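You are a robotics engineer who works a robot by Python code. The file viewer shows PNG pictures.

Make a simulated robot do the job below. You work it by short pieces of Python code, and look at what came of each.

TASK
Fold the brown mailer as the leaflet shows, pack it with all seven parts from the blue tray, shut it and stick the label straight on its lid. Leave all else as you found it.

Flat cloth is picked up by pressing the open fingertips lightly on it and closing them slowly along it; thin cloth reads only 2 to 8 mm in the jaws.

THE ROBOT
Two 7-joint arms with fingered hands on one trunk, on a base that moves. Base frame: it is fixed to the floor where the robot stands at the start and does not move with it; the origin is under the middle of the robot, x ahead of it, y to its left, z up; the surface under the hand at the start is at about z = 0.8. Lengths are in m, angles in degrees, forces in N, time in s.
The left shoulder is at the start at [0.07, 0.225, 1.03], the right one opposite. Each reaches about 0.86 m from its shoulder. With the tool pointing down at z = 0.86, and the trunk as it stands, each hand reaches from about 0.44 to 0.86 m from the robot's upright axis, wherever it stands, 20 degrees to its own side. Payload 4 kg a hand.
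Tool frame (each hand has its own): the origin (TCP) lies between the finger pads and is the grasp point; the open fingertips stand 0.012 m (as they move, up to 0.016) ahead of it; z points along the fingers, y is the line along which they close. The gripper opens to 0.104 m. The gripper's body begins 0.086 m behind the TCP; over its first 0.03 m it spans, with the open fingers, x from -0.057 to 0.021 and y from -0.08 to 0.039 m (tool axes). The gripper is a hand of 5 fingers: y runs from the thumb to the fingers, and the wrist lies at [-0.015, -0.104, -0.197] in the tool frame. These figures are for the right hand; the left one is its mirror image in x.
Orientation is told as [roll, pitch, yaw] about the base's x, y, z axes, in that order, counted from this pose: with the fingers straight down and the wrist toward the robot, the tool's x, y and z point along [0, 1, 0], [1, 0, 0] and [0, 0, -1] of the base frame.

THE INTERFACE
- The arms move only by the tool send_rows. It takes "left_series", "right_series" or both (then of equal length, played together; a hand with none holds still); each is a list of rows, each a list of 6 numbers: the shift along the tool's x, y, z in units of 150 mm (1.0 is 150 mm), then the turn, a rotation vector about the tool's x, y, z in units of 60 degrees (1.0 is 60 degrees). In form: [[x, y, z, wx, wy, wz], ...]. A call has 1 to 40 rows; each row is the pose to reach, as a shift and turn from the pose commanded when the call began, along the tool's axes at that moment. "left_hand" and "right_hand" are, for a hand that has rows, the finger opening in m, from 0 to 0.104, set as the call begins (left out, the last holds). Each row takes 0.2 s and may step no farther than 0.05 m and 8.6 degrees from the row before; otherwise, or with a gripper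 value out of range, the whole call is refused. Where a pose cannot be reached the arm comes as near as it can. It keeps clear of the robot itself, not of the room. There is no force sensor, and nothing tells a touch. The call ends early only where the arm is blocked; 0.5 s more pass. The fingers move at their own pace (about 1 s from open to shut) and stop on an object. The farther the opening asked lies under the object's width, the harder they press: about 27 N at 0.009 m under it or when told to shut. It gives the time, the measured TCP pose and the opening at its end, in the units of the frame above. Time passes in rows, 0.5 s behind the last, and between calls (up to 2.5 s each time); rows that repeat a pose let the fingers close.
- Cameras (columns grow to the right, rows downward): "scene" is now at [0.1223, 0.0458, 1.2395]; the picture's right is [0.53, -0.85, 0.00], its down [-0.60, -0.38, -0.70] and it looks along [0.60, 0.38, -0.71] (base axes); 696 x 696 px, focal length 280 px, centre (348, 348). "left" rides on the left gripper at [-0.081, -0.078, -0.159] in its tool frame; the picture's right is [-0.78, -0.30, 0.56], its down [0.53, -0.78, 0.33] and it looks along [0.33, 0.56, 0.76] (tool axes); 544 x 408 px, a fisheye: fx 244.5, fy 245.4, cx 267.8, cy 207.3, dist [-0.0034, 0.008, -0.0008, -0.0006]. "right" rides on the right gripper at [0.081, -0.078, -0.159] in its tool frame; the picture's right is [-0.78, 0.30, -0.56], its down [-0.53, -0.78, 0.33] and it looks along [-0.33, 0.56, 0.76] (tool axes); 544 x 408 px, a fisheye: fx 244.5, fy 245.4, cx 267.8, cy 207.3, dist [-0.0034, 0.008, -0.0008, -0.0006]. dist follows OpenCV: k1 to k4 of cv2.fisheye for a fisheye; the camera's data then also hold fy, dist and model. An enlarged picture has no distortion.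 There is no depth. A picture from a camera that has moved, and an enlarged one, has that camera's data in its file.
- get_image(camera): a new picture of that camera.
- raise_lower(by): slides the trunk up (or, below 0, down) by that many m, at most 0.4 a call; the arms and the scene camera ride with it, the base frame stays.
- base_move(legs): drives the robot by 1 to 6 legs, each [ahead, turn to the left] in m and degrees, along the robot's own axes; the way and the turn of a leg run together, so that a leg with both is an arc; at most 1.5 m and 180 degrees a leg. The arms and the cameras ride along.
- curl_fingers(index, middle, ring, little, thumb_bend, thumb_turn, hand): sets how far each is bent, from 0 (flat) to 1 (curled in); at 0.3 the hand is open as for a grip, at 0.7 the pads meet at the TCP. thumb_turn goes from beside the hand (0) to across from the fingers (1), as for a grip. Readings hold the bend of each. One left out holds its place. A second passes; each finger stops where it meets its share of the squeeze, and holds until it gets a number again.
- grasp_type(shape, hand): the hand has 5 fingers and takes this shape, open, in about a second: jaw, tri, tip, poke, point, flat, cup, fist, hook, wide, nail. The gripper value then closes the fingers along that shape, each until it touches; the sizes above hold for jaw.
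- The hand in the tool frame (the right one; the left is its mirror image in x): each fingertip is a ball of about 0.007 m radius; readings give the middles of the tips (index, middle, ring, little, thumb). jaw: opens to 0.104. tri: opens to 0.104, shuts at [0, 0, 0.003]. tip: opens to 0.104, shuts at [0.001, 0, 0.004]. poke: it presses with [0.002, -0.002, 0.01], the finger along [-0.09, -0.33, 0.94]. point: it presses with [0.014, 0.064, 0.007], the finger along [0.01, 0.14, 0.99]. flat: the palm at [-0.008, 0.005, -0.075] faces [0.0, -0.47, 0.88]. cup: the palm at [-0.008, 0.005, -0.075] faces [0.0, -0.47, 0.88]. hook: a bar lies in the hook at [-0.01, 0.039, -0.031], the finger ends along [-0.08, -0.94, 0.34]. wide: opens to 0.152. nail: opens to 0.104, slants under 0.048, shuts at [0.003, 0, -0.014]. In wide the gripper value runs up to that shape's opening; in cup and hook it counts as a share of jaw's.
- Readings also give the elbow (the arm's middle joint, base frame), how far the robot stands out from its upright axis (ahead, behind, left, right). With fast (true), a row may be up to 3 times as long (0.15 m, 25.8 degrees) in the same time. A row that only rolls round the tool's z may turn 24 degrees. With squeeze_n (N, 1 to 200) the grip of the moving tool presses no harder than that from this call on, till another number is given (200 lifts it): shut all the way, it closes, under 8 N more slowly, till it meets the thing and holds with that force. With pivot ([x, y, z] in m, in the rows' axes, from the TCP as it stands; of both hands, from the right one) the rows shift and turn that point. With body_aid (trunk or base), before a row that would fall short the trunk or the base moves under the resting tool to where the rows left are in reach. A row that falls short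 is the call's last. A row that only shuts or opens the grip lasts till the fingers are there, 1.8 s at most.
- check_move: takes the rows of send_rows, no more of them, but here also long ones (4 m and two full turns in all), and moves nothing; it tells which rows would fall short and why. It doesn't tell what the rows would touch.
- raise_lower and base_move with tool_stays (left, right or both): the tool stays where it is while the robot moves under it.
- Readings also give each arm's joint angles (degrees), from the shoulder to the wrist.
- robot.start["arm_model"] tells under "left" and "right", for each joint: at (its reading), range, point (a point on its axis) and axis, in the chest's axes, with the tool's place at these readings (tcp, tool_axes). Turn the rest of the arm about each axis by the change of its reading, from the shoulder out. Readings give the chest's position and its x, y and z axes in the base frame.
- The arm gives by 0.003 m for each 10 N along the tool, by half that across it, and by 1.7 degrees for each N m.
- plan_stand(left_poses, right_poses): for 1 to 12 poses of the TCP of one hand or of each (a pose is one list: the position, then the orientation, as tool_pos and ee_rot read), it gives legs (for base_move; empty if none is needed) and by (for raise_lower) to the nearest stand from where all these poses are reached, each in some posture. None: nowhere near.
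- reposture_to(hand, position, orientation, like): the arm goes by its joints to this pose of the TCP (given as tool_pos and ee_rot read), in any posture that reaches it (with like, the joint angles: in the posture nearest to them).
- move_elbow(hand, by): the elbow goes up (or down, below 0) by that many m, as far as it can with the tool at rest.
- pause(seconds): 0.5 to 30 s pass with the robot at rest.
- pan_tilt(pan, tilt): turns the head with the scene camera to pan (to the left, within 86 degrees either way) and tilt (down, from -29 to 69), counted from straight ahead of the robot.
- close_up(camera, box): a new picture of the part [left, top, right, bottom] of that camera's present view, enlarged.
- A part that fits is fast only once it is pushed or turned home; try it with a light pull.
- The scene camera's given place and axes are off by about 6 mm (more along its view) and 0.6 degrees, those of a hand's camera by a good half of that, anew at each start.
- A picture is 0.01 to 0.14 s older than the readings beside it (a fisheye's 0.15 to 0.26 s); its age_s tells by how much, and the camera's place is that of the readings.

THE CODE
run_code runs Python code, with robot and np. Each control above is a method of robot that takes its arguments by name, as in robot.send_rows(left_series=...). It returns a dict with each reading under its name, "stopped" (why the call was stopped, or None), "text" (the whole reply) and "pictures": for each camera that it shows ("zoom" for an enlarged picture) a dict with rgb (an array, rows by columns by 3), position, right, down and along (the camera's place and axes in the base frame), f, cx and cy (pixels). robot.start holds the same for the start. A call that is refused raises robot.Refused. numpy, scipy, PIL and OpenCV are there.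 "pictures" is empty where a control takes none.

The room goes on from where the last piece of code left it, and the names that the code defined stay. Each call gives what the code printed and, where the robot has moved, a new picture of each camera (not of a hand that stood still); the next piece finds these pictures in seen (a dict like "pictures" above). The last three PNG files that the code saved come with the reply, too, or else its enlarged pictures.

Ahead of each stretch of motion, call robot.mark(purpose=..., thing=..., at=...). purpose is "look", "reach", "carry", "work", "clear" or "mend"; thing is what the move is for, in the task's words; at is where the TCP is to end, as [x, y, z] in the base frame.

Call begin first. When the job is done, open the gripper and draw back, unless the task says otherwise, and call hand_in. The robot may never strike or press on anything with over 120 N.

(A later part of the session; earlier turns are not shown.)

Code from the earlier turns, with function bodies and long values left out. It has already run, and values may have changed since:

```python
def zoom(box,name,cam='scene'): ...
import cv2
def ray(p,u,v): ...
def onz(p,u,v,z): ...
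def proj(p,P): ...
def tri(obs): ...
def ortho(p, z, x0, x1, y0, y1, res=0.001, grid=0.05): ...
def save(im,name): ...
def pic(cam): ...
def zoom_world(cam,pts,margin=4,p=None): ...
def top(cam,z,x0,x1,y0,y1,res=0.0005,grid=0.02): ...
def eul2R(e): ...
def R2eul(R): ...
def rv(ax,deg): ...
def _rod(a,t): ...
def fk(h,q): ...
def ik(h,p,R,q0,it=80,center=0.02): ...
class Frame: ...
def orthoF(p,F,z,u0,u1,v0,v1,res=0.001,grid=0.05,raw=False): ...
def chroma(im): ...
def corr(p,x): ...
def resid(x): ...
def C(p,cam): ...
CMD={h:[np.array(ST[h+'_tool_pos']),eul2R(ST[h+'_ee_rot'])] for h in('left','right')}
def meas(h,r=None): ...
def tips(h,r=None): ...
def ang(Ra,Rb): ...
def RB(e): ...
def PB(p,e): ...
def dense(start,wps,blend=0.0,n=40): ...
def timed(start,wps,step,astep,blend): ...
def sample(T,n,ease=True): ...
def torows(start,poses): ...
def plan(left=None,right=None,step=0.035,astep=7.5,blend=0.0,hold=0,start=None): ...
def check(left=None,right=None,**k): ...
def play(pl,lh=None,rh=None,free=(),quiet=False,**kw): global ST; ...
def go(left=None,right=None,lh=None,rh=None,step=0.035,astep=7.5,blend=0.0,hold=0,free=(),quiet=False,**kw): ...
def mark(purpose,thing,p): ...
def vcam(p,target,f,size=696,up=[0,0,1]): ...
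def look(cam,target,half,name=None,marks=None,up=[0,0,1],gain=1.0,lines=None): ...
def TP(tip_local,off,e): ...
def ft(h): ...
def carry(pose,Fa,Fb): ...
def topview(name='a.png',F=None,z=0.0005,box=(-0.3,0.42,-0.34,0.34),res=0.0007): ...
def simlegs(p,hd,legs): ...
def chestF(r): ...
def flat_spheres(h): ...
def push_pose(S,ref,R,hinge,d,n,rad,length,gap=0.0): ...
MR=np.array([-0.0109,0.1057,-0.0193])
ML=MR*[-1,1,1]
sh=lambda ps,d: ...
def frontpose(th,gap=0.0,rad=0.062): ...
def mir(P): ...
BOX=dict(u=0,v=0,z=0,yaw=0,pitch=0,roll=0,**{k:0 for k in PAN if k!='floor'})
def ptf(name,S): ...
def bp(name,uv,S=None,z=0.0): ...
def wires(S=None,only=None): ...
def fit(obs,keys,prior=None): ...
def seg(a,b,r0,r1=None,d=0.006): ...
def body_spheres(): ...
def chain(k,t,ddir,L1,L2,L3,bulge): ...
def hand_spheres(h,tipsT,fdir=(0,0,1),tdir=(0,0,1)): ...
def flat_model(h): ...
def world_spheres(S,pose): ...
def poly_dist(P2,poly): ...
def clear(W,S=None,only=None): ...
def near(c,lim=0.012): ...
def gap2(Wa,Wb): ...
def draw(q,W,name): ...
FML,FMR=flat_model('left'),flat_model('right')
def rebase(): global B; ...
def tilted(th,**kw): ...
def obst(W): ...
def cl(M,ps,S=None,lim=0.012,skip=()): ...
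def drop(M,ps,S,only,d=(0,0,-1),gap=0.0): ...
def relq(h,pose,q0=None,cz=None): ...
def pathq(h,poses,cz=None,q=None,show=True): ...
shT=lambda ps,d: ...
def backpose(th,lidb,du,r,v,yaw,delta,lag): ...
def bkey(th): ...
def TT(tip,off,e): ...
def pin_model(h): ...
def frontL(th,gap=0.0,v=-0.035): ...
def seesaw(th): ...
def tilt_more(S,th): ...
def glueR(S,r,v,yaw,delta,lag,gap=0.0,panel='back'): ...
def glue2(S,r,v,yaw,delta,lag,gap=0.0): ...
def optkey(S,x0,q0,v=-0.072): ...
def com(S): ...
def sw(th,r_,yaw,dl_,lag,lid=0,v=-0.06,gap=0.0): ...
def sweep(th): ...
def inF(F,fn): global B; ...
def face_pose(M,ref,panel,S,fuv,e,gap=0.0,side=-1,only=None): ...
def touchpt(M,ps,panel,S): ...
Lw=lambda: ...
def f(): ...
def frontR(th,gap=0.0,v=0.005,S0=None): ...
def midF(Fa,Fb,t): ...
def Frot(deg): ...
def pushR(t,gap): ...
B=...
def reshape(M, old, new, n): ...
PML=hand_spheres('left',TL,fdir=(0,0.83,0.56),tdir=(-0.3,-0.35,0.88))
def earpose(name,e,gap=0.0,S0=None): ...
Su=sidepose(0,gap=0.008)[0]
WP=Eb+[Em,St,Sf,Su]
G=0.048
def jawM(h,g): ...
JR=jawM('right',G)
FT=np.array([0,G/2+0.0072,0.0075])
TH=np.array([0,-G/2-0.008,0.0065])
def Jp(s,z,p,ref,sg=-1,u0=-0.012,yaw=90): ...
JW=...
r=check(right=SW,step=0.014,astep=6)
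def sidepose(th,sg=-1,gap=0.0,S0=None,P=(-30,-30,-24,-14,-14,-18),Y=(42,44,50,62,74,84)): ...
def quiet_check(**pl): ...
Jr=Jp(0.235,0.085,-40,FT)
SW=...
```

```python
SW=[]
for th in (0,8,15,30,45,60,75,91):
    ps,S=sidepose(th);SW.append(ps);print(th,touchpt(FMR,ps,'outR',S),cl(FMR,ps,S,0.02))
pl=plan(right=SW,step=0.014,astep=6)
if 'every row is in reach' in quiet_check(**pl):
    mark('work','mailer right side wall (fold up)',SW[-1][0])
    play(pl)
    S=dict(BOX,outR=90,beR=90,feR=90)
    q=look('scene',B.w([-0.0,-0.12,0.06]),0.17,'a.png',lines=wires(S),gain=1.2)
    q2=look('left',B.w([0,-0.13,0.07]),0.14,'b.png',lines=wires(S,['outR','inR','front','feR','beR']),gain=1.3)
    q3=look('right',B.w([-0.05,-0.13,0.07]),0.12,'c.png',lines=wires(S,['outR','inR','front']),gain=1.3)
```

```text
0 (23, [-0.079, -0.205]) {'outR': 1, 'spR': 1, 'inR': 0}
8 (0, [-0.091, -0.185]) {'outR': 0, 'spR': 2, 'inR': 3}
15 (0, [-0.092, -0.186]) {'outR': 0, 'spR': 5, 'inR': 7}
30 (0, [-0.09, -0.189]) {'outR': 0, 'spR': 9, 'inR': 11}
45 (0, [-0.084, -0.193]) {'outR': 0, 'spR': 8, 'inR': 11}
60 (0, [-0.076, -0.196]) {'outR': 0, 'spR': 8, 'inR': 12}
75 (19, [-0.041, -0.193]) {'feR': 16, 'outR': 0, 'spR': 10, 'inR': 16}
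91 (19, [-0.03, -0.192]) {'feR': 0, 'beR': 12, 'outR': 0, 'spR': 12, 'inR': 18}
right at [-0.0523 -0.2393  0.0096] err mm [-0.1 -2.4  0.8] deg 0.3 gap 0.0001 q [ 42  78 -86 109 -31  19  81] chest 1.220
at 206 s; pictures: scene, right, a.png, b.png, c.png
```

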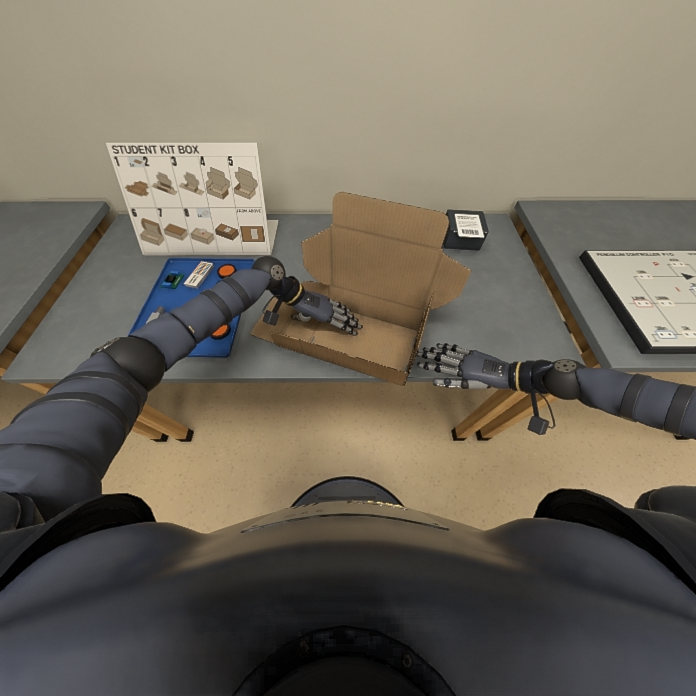

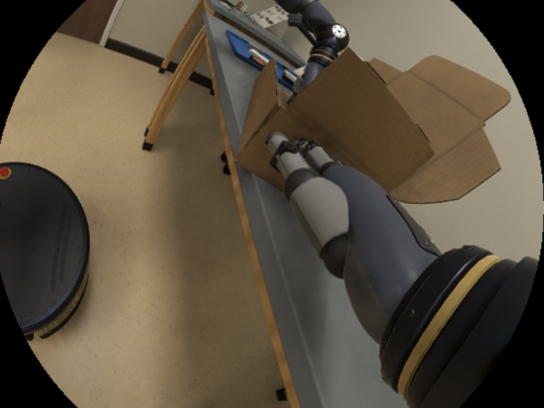

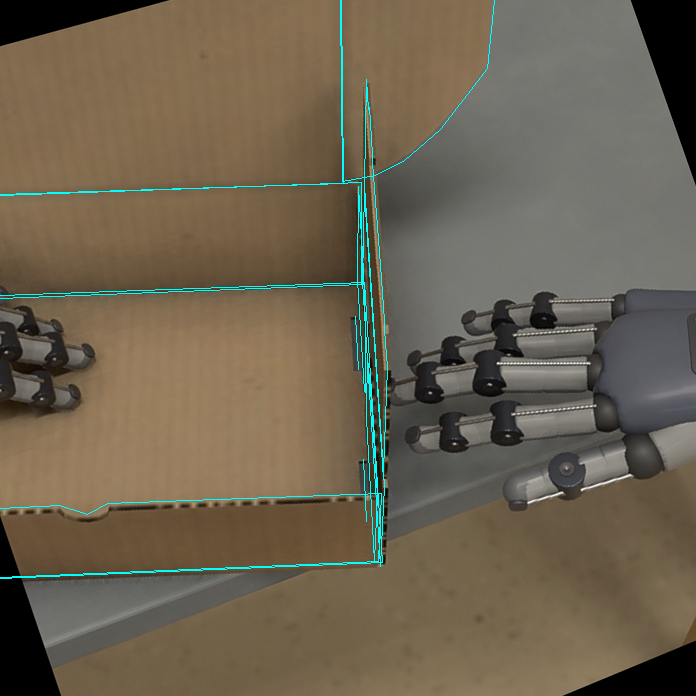

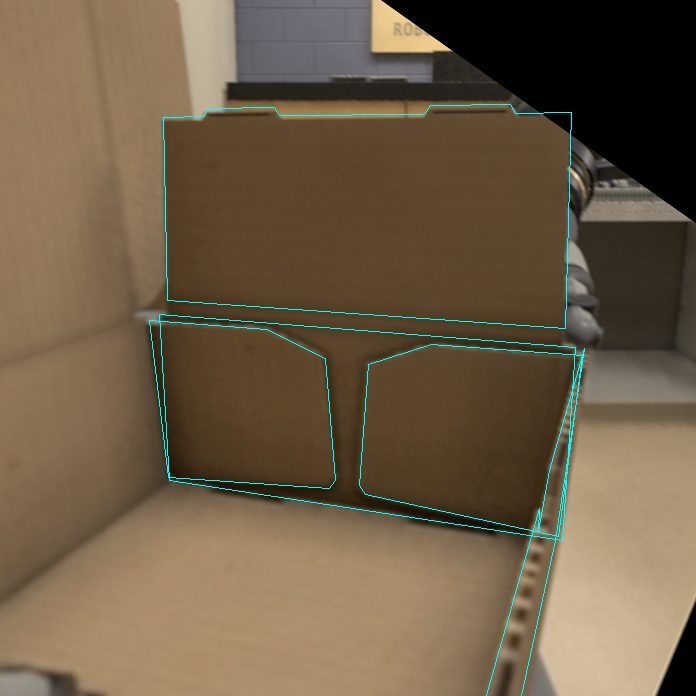

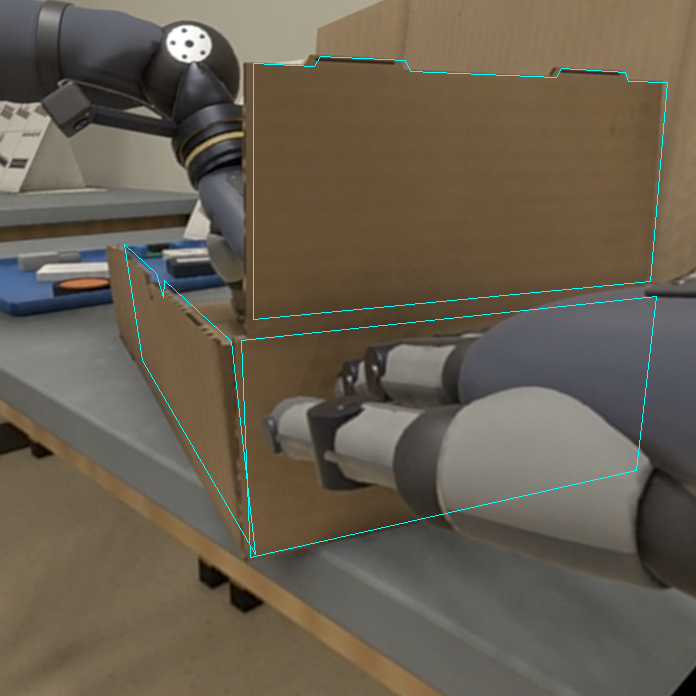

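```python
S58=dict(BOX,outR=57)
Rb1=sidepose(72)[0];Rb2=TP([-0.03,-0.19,0.05],MR,[0,-24,86]);Rb3=PB([-0.012,-0.322,0.05],[0,-32,90])
pl=plan(right=[Rb1,Rb2,Rb3],step=0.03,blend=0.01);print([cl(FMR,b,S58,0.02) for b in pl['right']],cl(jawM('right',0.104),Rb3,S58,0.05))
if 'every row is in reach' in quiet_check(**pl):
    mark('reach','mailer right inner side panel',JW[0][0])
    play(pl)
    ST=robot.grasp_type(shape='jaw',hand='right');print(ST['right_fingertips'])
    q=look('scene',B.w([-0.0,-0.2,0.06]),0.2,'a.png',lines=wires(S58),gain=1.2)
    q3=look('right',B.w([-0.03,-0.18,0.07]),0.14,'c.png',lines=wires(S58,['outR','inR','front']),gain=1.3)
```

```text
[{'feR': 6, 'outR': -9, 'spR': -9, 'inR': -5}, {'feR': 20, 'outR': -7, 'spR': -4, 'inR': 0}, {'outR': -5, 'spR': 2, 'inR': 7}, {'outR': 6, 'spR': 8, 'inR': 12}, {'outR': 17, 'spR': 13, 'inR': 10}, {'inR': 11}, {'inR': 12}, {'inR': 13}] {'table': 36}
right at [-0.0123 -0.3236  0.0507] err mm [-0.3 -1.6  0.7] deg 0.2 gap 0.0001 q [ 28  81 -68  89  -8  54  55] chest 1.220
[[0.0054, 0.06, 0.0017], [-0.0112, 0.0602, 0.0032], [-0.0278, 0.0661, -0.0019], [-0.0431, 0.0587, -0.02], [0.01, -0.0514, 0.0036]]
at 209 s; pictures: scene, right, a.png, c.png
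```

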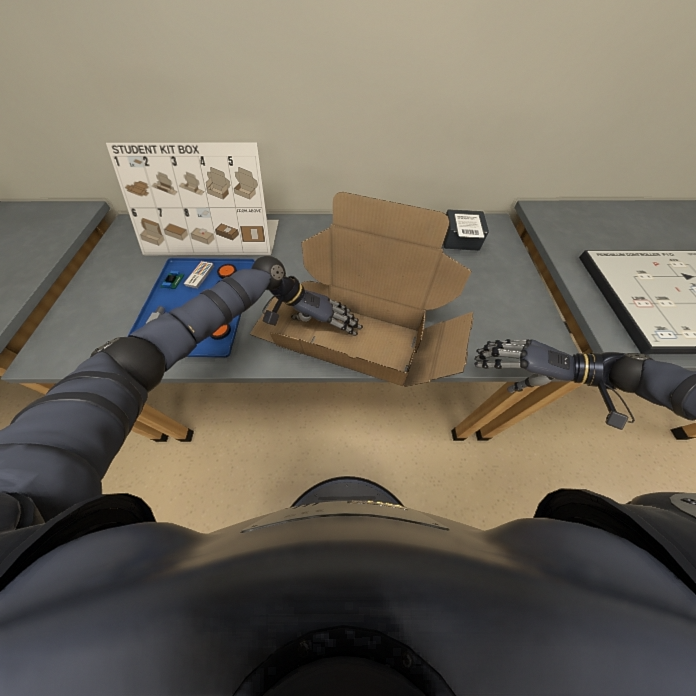

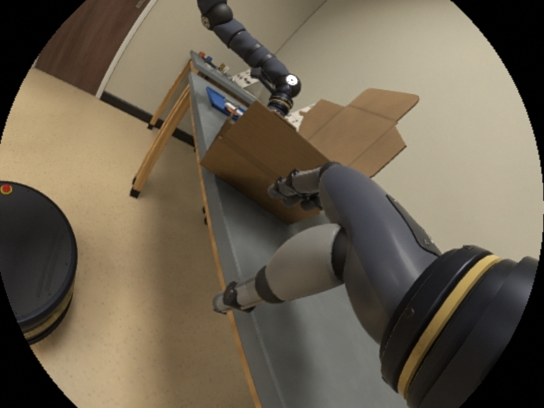

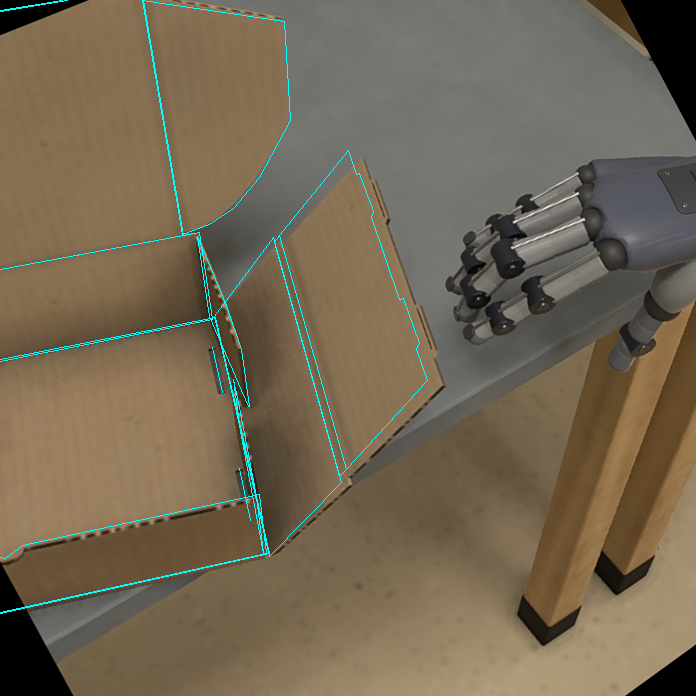

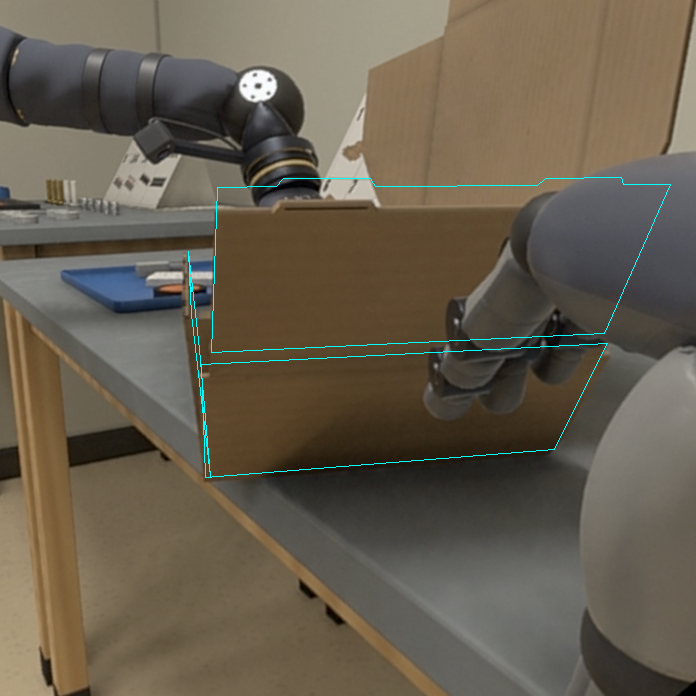

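```python
from scipy.optimize import minimize
import matplotlib
```

```text
Traceback (most recent call last):
  File "code137", line 2, in <module>
    import matplotlib
ModuleNotFoundError: No module named 'matplotlib'
at 209 s; pictures: none, as the robot has not moved
```

```python
from scipy.optimize import minimize
def chain2(t):
    a=np.radians(np.cumsum(t));P=[np.array([0.133,-0.0008])]
    for L,x in zip((0.078,0.0065,0.0765),a): P.append(P[-1]+L*np.array([np.cos(x),np.sin(x)]))
    return np.array(P)
def sd(Q,a,b):
    d=b-a;L=np.linalg.norm(d);d=d/L;n=np.array([d[1],-d[0]]);t=(Q-a)@d;h=(Q-a)@n
    o=np.where(t<0,-t,np.maximum(t-L,0));return np.where(o>0,np.hypot(o,h),np.where(h>-0.012,h,1))
def simroll(poses,Ms,sg=-1,st=None,draw=None,every=1):
    t=np.array(st[0] if st else [54.,0,0]);mx=np.array(st[1] if st else [88.,4,4]);rest=np.array(st[2] if st else [54.,0,0]);ims=[]
    for i,ps in enumerate(poses):
        M=Ms[i] if isinstance(Ms,list) else Ms
        W=world_spheres(M,ps);L=B.l(W[:,:3]);k=np.abs(L[:,0])<0.088;Q=np.c_[sg*L[k,1],L[k,2]];r=W[k,3]
        def En(x): return (0.5*(x-rest)**2-0.345*np.maximum(x-mx,0)**2).sum()*1e-3
        def con(x):
            P=chain2(x);ear=np.array([[0.130,0.0745]])
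            d=P[3]-P[2];hgt=((ear-P[2])@np.array([-d[1],d[0]]))[0]/0.0765
            return np.r_[np.minimum(np.minimum(sd(Q,P[0],P[1]),sd(Q,P[2],P[3])),1)-r-0.0008,(90.5-x[0])*1e-3,hgt-0.0008 if P[3][0]<0.13 else 1]*100
        best=None
        for x0 in (t,t+[3,5,5]):
            s=minimize(En,x0,constraints={'type':'ineq','fun':con},method='SLSQP',options=dict(maxiter=200,ftol=1e-9))
            if best is None or (con(s.x).min()>con(best.x).min()+1e-3): best=s
        t=best.x;rest=rest+0.69*np.maximum(t-mx,0);mx=np.maximum(mx,t);P=chain2(t)
        c=sd(Q,P[2],P[3])-r;j=c.argmin()
        if i%every==0 or i==len(poses)-1:
            print(i,t.round(),'viol %.1f'%(con(t).min()*10),'inner contact',np.where(k)[0][j],'a %.3f gap %.3f'%((Q[j]-P[2])@(P[3]-P[2])/0.0765,c[j]-0.0008),'outer gap %.3f'%((sd(Q,P[0],P[1])-r).min()-0.0008))
            im=np.full((260,260,3),255,np.uint8);f=lambda p:(int((p[0]-0.03)*1000),int(250-p[1]*1000))
            for q_,r_ in zip(Q,r): cv2.circle(im,f(q_),int(r_*1000),(150,150,220),1)
            cv2.polylines(im,[np.array([f((0,0))]+[f(p) for p in P])],False,(120,60,0),2);cv2.line(im,f((0.13,0.003)),f((0.13,0.0745)),(0,160,0),1);ims.append(im)
    while len(ims)%4: ims.append(ims[0]*0+255)
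    if draw: save(np.vstack([np.hstack(ims[i:i+4]) for i in range(0,len(ims),4)]),draw)
    return t,mx,rest
BOX['outR']=54
JW=[Jp(0.222,0.092,-46,FT),Jp(0.195,0.112,-47,FT),Jp(0.160,0.126,-47,FT),Jp(0.126,0.121,-46,FT),Jp(0.149,0.060,-45,TH),Jp(0.141,0.052,-35,TH),Jp(0.141,0.043,-17,TH),Jp(0.141,0.034,0,TH)]
pl=plan(right=JW[1:],step=0.012,astep=5,start={'right':JW[0]})['right']
print(cl(JR,JW[0],None,0.03))
st=simroll([JW[0]]+pl,JR,draw='a.png',every=2)
```

```text
{'inR': -10}
0 [57.  1.  1.] viol 0.0 inner contact 24 a 0.074 gap 0.000 outer gap 0.042
2 [60.  3.  3.] viol -0.0 inner contact 24 a 0.075 gap -0.000 outer gap 0.039
4 [64.  8.  7.] viol 0.0 inner contact 24 a 0.079 gap 0.000 outer gap 0.038
6 [71. 12.  9.] viol -0.0 inner contact 36 a 0.039 gap -0.000 outer gap 0.039
8 [75. 20. 16.] viol 0.0 inner contact 36 a 0.040 gap 0.000 outer gap 0.029
10 [77. 31. 26.] viol 0.0 inner contact 36 a 0.043 gap 0.000 outer gap 0.010
12 [81. 42. 36.] viol -0.0 inner contact 36 a 0.042 gap -0.000 outer gap -0.000
14 [90. 49. 42.] viol -0.0 inner contact 36 a 0.037 gap -0.000 outer gap 0.000
16 [-4639714. 15494580.   493909.] viol 24.3 inner contact 95 a 0.098 gap 0.024 outer gap 0.039
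18 [-4639612. 15639994.   323600.] viol -19.9 inner contact 90 a 0.012 gap -0.020 outer gap -0.018
20 [-4639612. 15639994.   323600.] viol -19.2 inner contact 88 a 0.012 gap -0.018 outer gap -0.019
22 [-4639606. 15640004.   323610.] viol -18.5 inner contact 88 a 0.014 gap -0.018 outer gap -0.015
23 [-4639606. 15640004.   323610.] viol -19.0 inner contact 88 a 0.015 gap -0.019 outer gap -0.015
at 209 s; pictures: a.png
```

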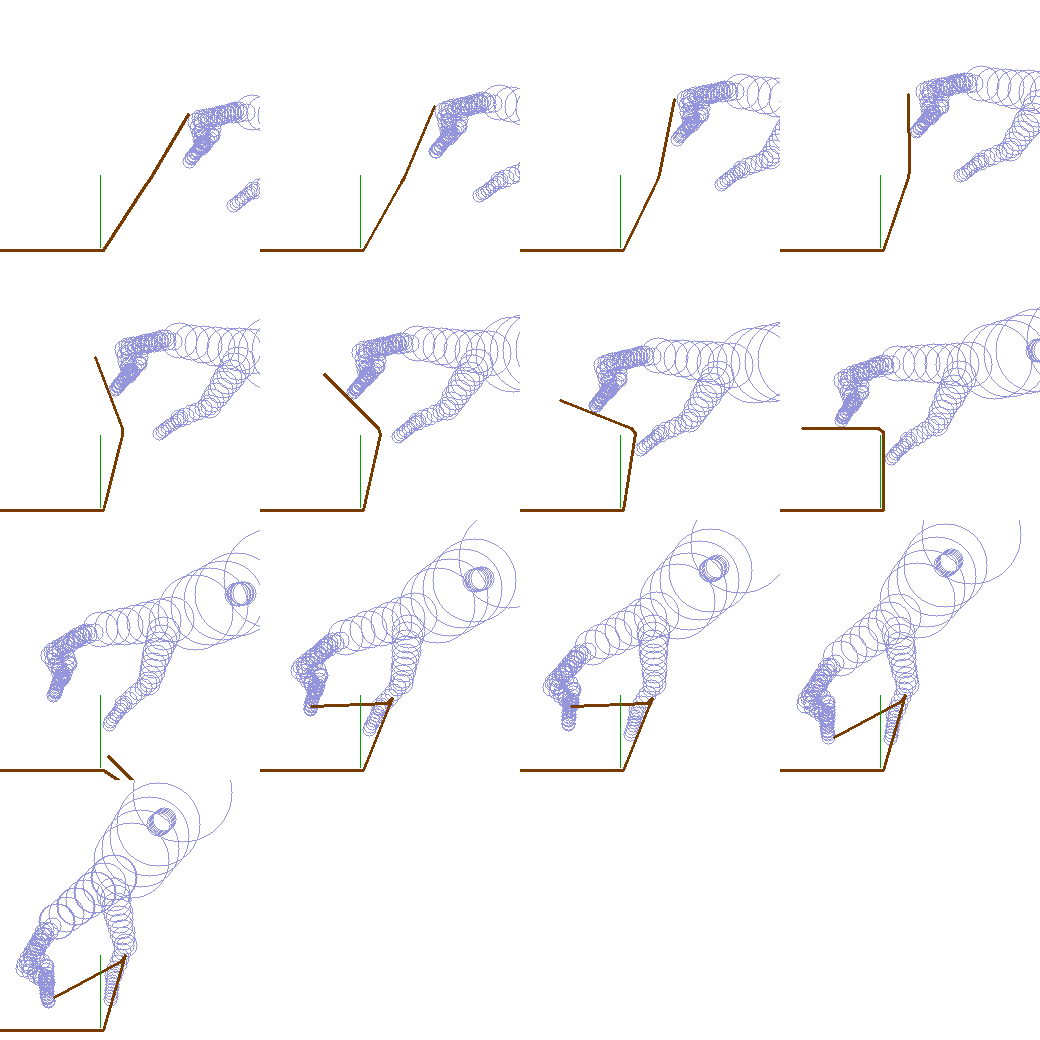

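```python
JW=[Jp(0.236,0.088,-44,FT),Jp(0.197,0.112,-47,FT),Jp(0.160,0.127,-47,FT),Jp(0.126,0.123,-46,FT),Jp(0.150,0.061,-45,TH),Jp(0.143,0.053,-35,TH)]
pl=plan(right=JW,step=0.014,astep=5,blend=0.003)
print(min(gap2(world_spheres(JR,b),world_spheres(PML,CMD['left'])) for b in pl['right']),cl(JR,JW[-1],dict(BOX,outR=90,spR=49,inR=42),0.03))
if 'every row is in reach' in quiet_check(**pl):
    mark('work','mailer right inner side panel (roll over)',JW[-1][0])
    play(pl,rh=G);print(ST['right_fingertips'],B.l(tips('right')).round(4))
    S=dict(BOX,outR=88,spR=49,inR=42,beR=88,feR=90)
    q=look('scene',B.w([-0.0,-0.12,0.06]),0.17,'a.png',lines=wires(S,['outR','inR','front','back']),gain=1.2)
    q2=look('left',B.w([0,-0.12,0.06]),0.12,'b.png',lines=wires(S,['outR','inR']),gain=1.3)
    q3=look('right',B.w([-0.04,-0.12,0.07]),0.1,'c.png',lines=wires(S,['outR','inR','front']),gain=1.3)
```

```text
0.12773699348699025 {'feR': 0, 'beR': 13, 'outR': 0, 'spR': 16, 'inR': -4}
right at [-0.0125 -0.1217  0.0769] err mm [-0.5 -1.2  0.2] deg 0.5 gap 0.0485 q [ 45  64 -77 101 -19  28  73] chest 1.220
[[0.0059, 0.0314, 0.0038], [-0.0107, 0.0307, 0.0035], [-0.0271, 0.0303, -0.0001], [-0.0419, 0.0333, -0.0113], [-0.0009, -0.0323, 0.0029]] [[-0.0186 -0.0939  0.0919]
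 [-0.002  -0.0946  0.0918]
 [ 0.0144 -0.097   0.0946]
 [ 0.0292 -0.101   0.1056]
 [-0.0115 -0.1464  0.0559]]
at 214 s; pictures: scene, right, a.png, b.png, c.png
```

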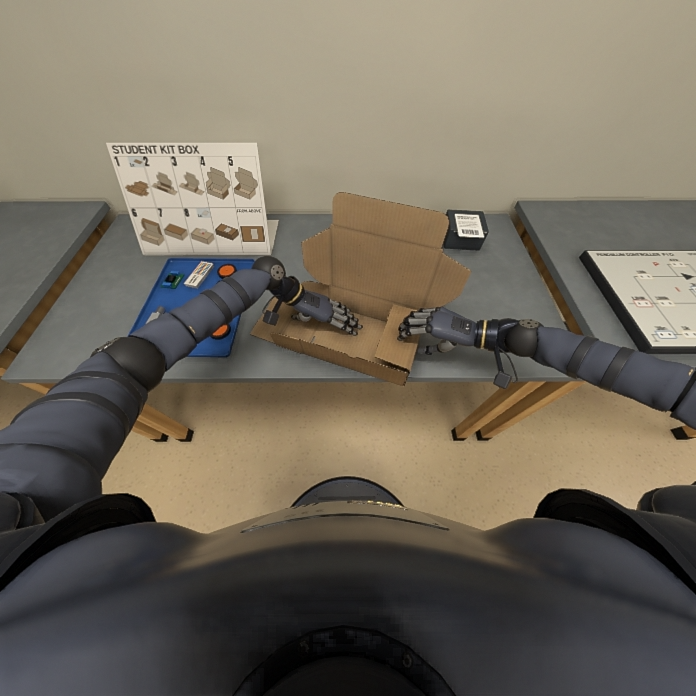

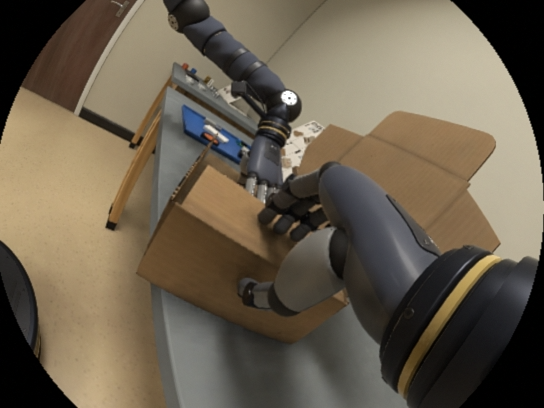

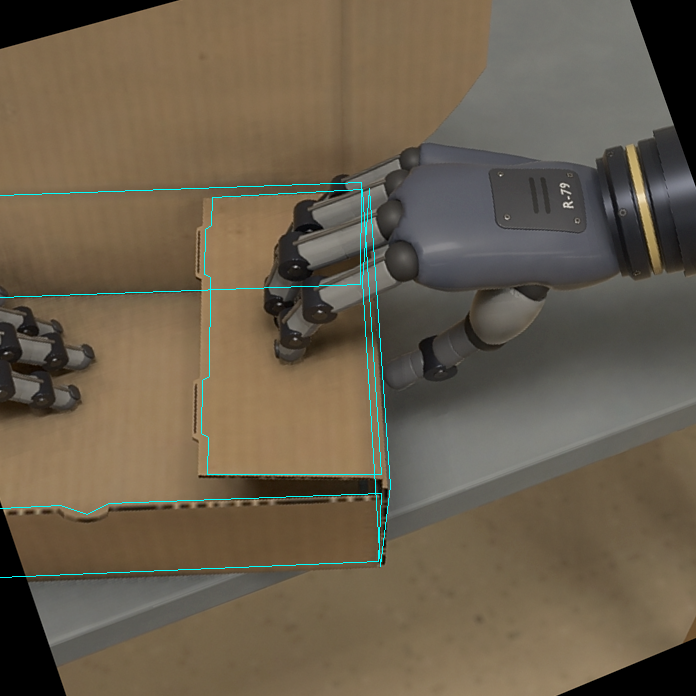

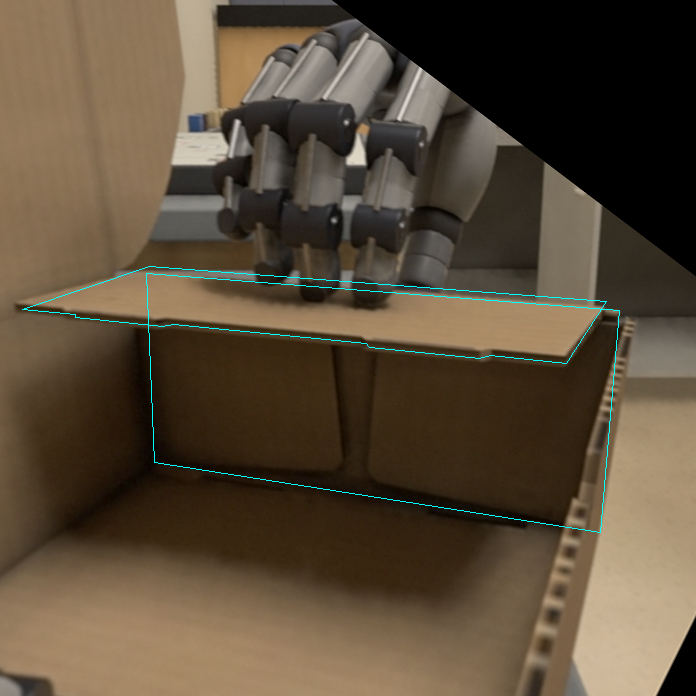

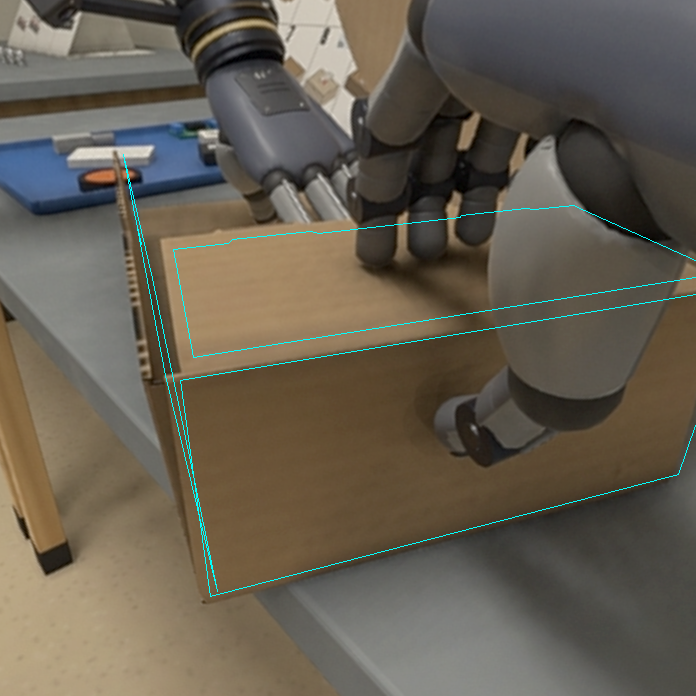

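```python
TH=np.array([0,-0.0323,0.003]);FT=np.array([0,0.031,0.0035])
JW2=[Jp(0.1425,0.048,-24,TH),Jp(0.142,0.041,-12,TH),Jp(0.142,0.034,-1,TH)]
pl=plan(right=JW2,step=0.012,astep=5)
if 'every row is in reach' in quiet_check(**pl):
    play(pl);print(ST['right_fingertips'],B.l(tips('right')).round(4))
    S=dict(BOX,outR=89,spR=72,inR=68,beR=90,feR=90)
    q=look('scene',B.w([-0.0,-0.12,0.06]),0.15,'a.png',lines=wires(S,['outR','inR','front','back']),gain=1.2)
    q2=look('left',B.w([0,-0.12,0.05]),0.11,'b.png',lines=wires(S,['outR','inR']),gain=1.3)
print({k:v for k,v in ST.items() if 'right' in k and 'pic' not in k})
```

```text
right at [-0.0128 -0.1104  0.0382] err mm [-0.8 -0.6  0.6] deg 0.5 gap 0.0462 q [ 101   41 -142  105  -56    8  137] chest 1.221
[[0.0052, 0.031, 0.0049], [-0.0109, 0.0313, 0.004], [-0.0271, 0.0303, -0.0001], [-0.0419, 0.0333, -0.0113], [0.0002, -0.0321, 0.0045]] [[-0.0181 -0.0793  0.0339]
 [-0.002  -0.079   0.0349]
 [ 0.0142 -0.08    0.0391]
 [ 0.0289 -0.0772  0.0505]
 [-0.0129 -0.1424  0.033 ]]
{'right_tool_pos': [0.3548, 0.1342, 0.8377], 'right_ee_rot': [-0.4, -1.2, 85.1], 'right_finger_gap': 0.0462, 'right_shape': 'jaw', 'right_bend': [0.51, 0.52, 0.52, 0.51, 0.54, 1.0], 'right_fingertips': [[0.0052, 0.031, 0.0049], [-0.0109, 0.0313, 0.004], [-0.0271, 0.0303, -0.0001], [-0.0419, 0.0333, -0.0113], [0.0002, -0.0321, 0.0045]], 'right_joint angles': [100.8, 40.9, -141.9, 104.6, -56.3, 8.5, 136.6], 'right_elbow': [0.2922, -0.1799, 1.2576], "right joints allow a turn about the tool's z of": [0.0, -340.0]}
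at 216 s; pictures: scene, right, a.png, b.png
```

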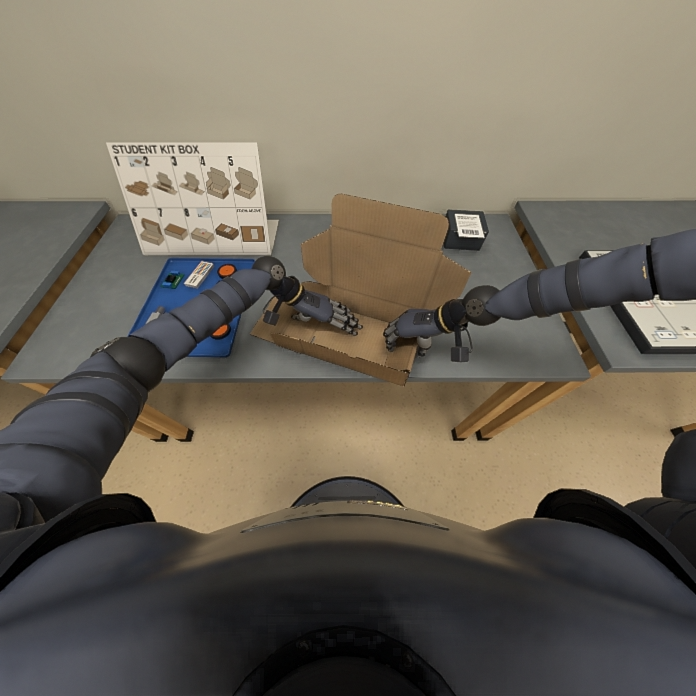

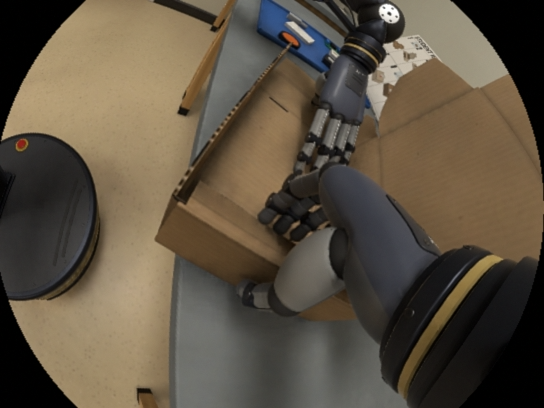

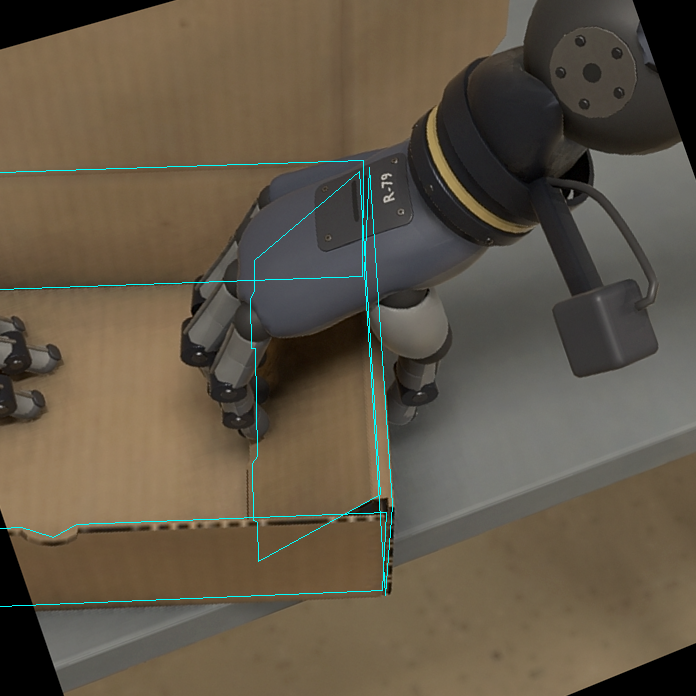

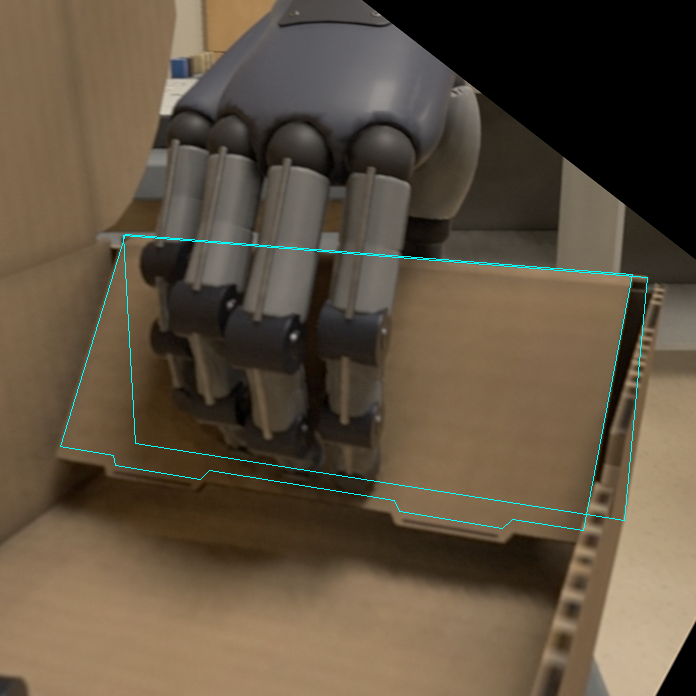

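```python
mark('work','mailer right inner side panel (press the tabs into the slots)',CMD['right'][0])
ST=robot.curl_fingers(hand='right',index=0.95,middle=0.95,ring=0.95,little=0.85)
print(ST['stopped'],ST['right_bend'],ST['right_fingertips'],B.l(tips('right')).round(4))
S=dict(BOX,outR=90,spR=90,inR=90,beR=90,feR=90)
q=look('scene',B.w([-0.0,-0.12,0.04]),0.12,'a.png',lines=wires(S,['outR','inR','floor']),gain=1.3)
q2=look('left',B.w([0,-0.12,0.03]),0.10,'b.png',lines=None,gain=1.5)
q3=look('right',B.w([-0.04,-0.12,0.05]),0.08,'c.png',gain=1.3)
```

```text
None [0.56, 0.59, 0.75, 0.76, 0.55, 1.0] [[0.008, 0.0236, 0.0061], [-0.0106, 0.0201, 0.0064], [-0.027, -0.0005, -0.0114], [-0.0363, -0.0047, -0.02], [0.0007, -0.0331, 0.0028]] [[-0.0213 -0.0859  0.0321]
 [-0.0027 -0.0892  0.0318]
 [ 0.0138 -0.11    0.0492]
 [ 0.0231 -0.1143  0.0578]
 [-0.0135 -0.1426  0.0342]]
at 217 s; pictures: scene, right, a.png, b.png, c.png
```

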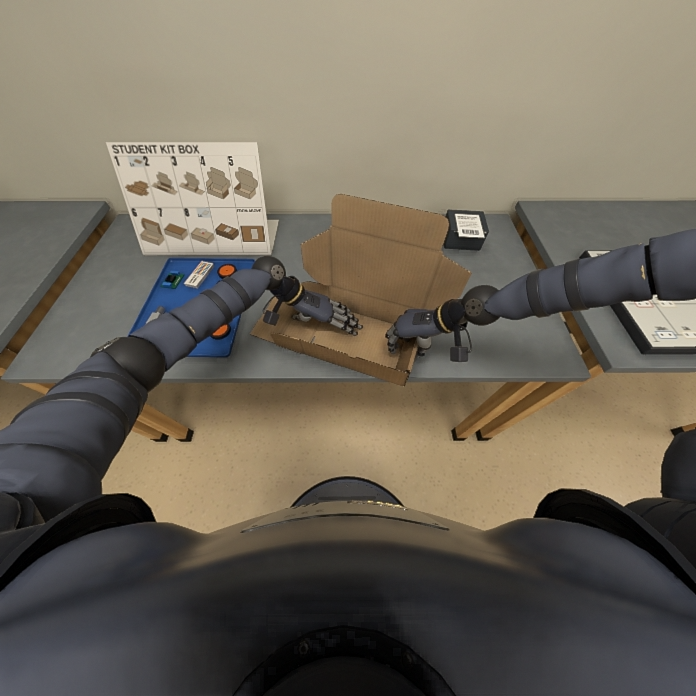

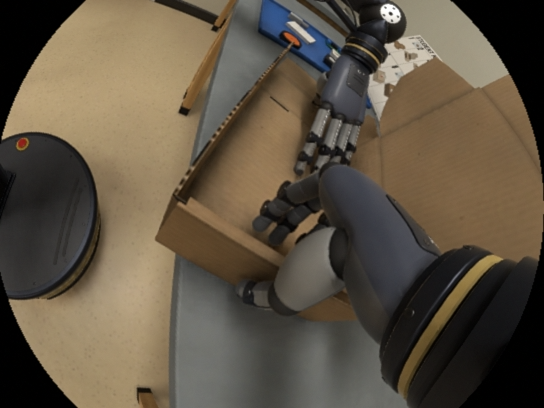

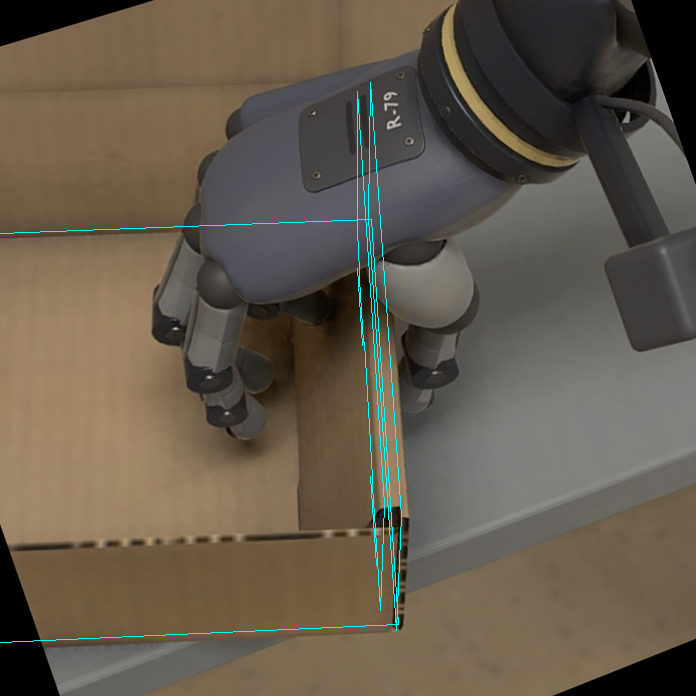

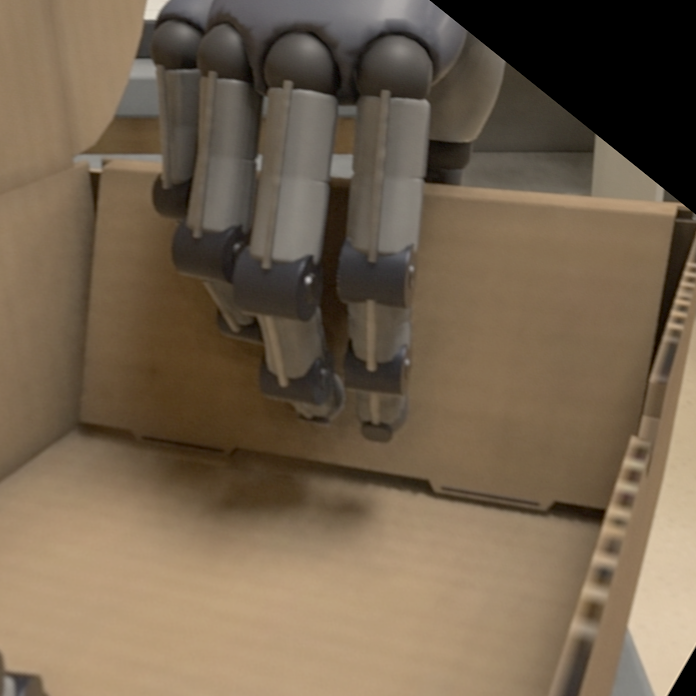

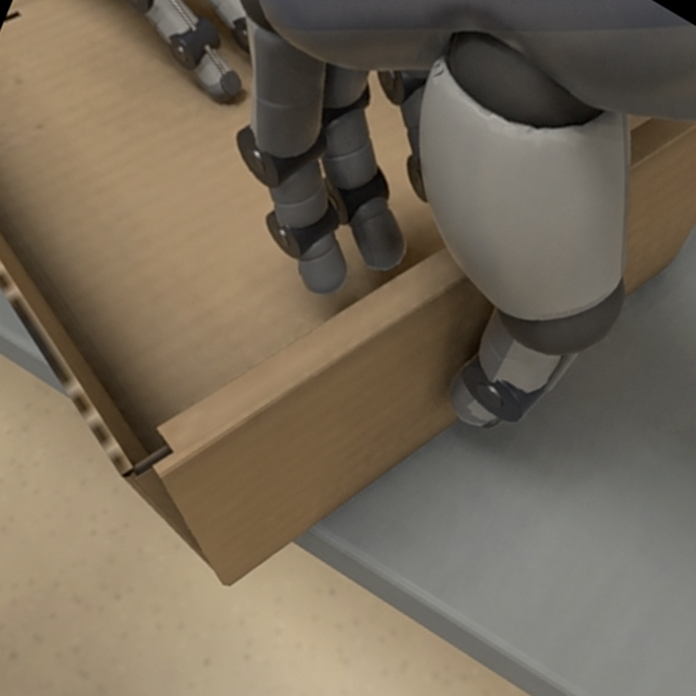

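```python
r=robot.get_image(camera='left');print(r.keys());print(r['text'][:600])
q2=look('left',B.w([0,-0.12,0.03]),0.10,'b.png',lines=wires(S,['floor']),gain=1.5)
q=look('scene',B.w([-0.0,-0.12,0.04]),0.10,'a.png',lines=wires(S,['floor']),gain=1.3)
```

```text
dict_keys(['stopped', 'text', 'taken', 'pictures'])
taken
at 217 s; pictures: b.png, a.png
```

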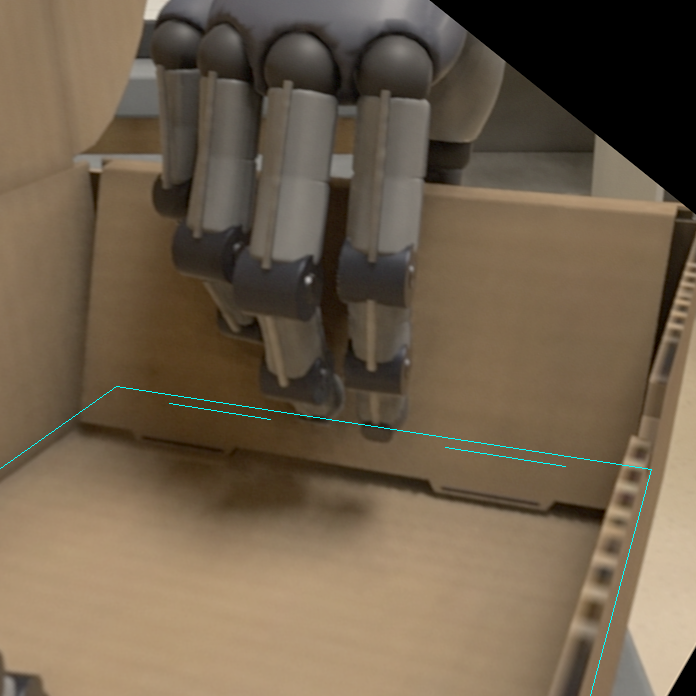

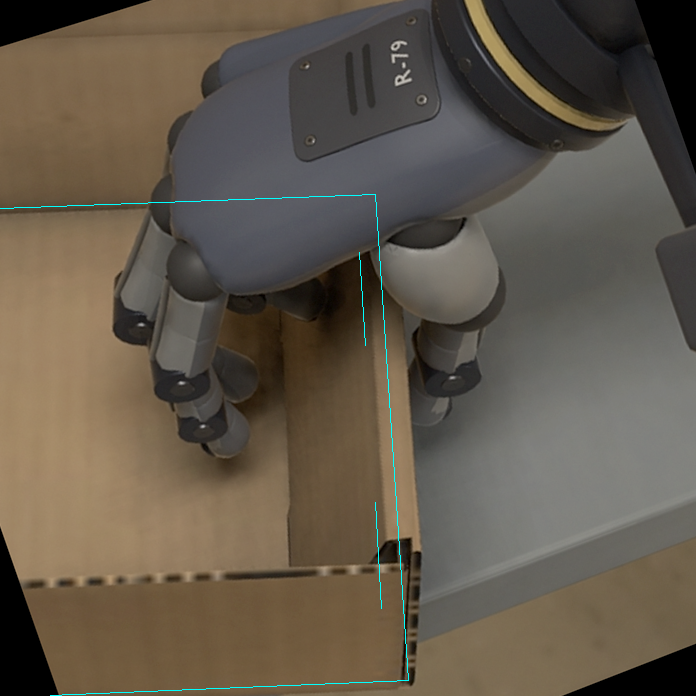

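```python
go(right=[sh(CMD['right'],[0,0,-0.011])],step=0.006)
print(ST['right_bend'],B.l(tips('right')).round(4))
ST=robot.curl_fingers(hand='right',index=0.95,middle=0.95,ring=0.95,little=0.9)
print(ST['stopped'],ST['right_bend'],ST['right_fingertips'],B.l(tips('right')).round(4))
q=look('scene',B.w([-0.0,-0.12,0.04]),0.10,'a.png',lines=wires(S,['floor']),gain=1.3)
q2=look('left',B.w([0,-0.12,0.03]),0.10,'b.png',lines=None,gain=1.5)
q3=look('right',B.w([-0.04,-0.12,0.05]),0.08,'c.png',gain=1.3)
```

```text
right at [-0.0123 -0.1043  0.0347] err mm [-0.3  5.4  8.1] deg 1.4 gap 0.0453 q [ 100   40 -142  104  -56    8  136] chest 1.221
[0.56, 0.59, 0.78, 0.79, 0.55, 1.0] [[-0.0205 -0.0808  0.0288]
 [-0.0019 -0.084   0.0288]
 [ 0.0134 -0.1107  0.0512]
 [ 0.0212 -0.1146  0.061 ]
 [-0.0111 -0.1404  0.0316]]
None [0.76, 0.76, 0.8, 0.81, 0.55, 0.99] [[0.005, -0.0059, -0.0062], [-0.0104, -0.0042, -0.008], [-0.0251, -0.0086, -0.0215], [-0.0331, -0.0133, -0.0287], [0.001, -0.0389, 0.0025]] [[-0.0183 -0.1113  0.0362]
 [-0.0029 -0.1093  0.0381]
 [ 0.0118 -0.1137  0.0517]
 [ 0.0198 -0.1183  0.0589]
 [-0.0137 -0.1441  0.0272]]
at 219 s; pictures: scene, right, a.png, b.png, c.png
```

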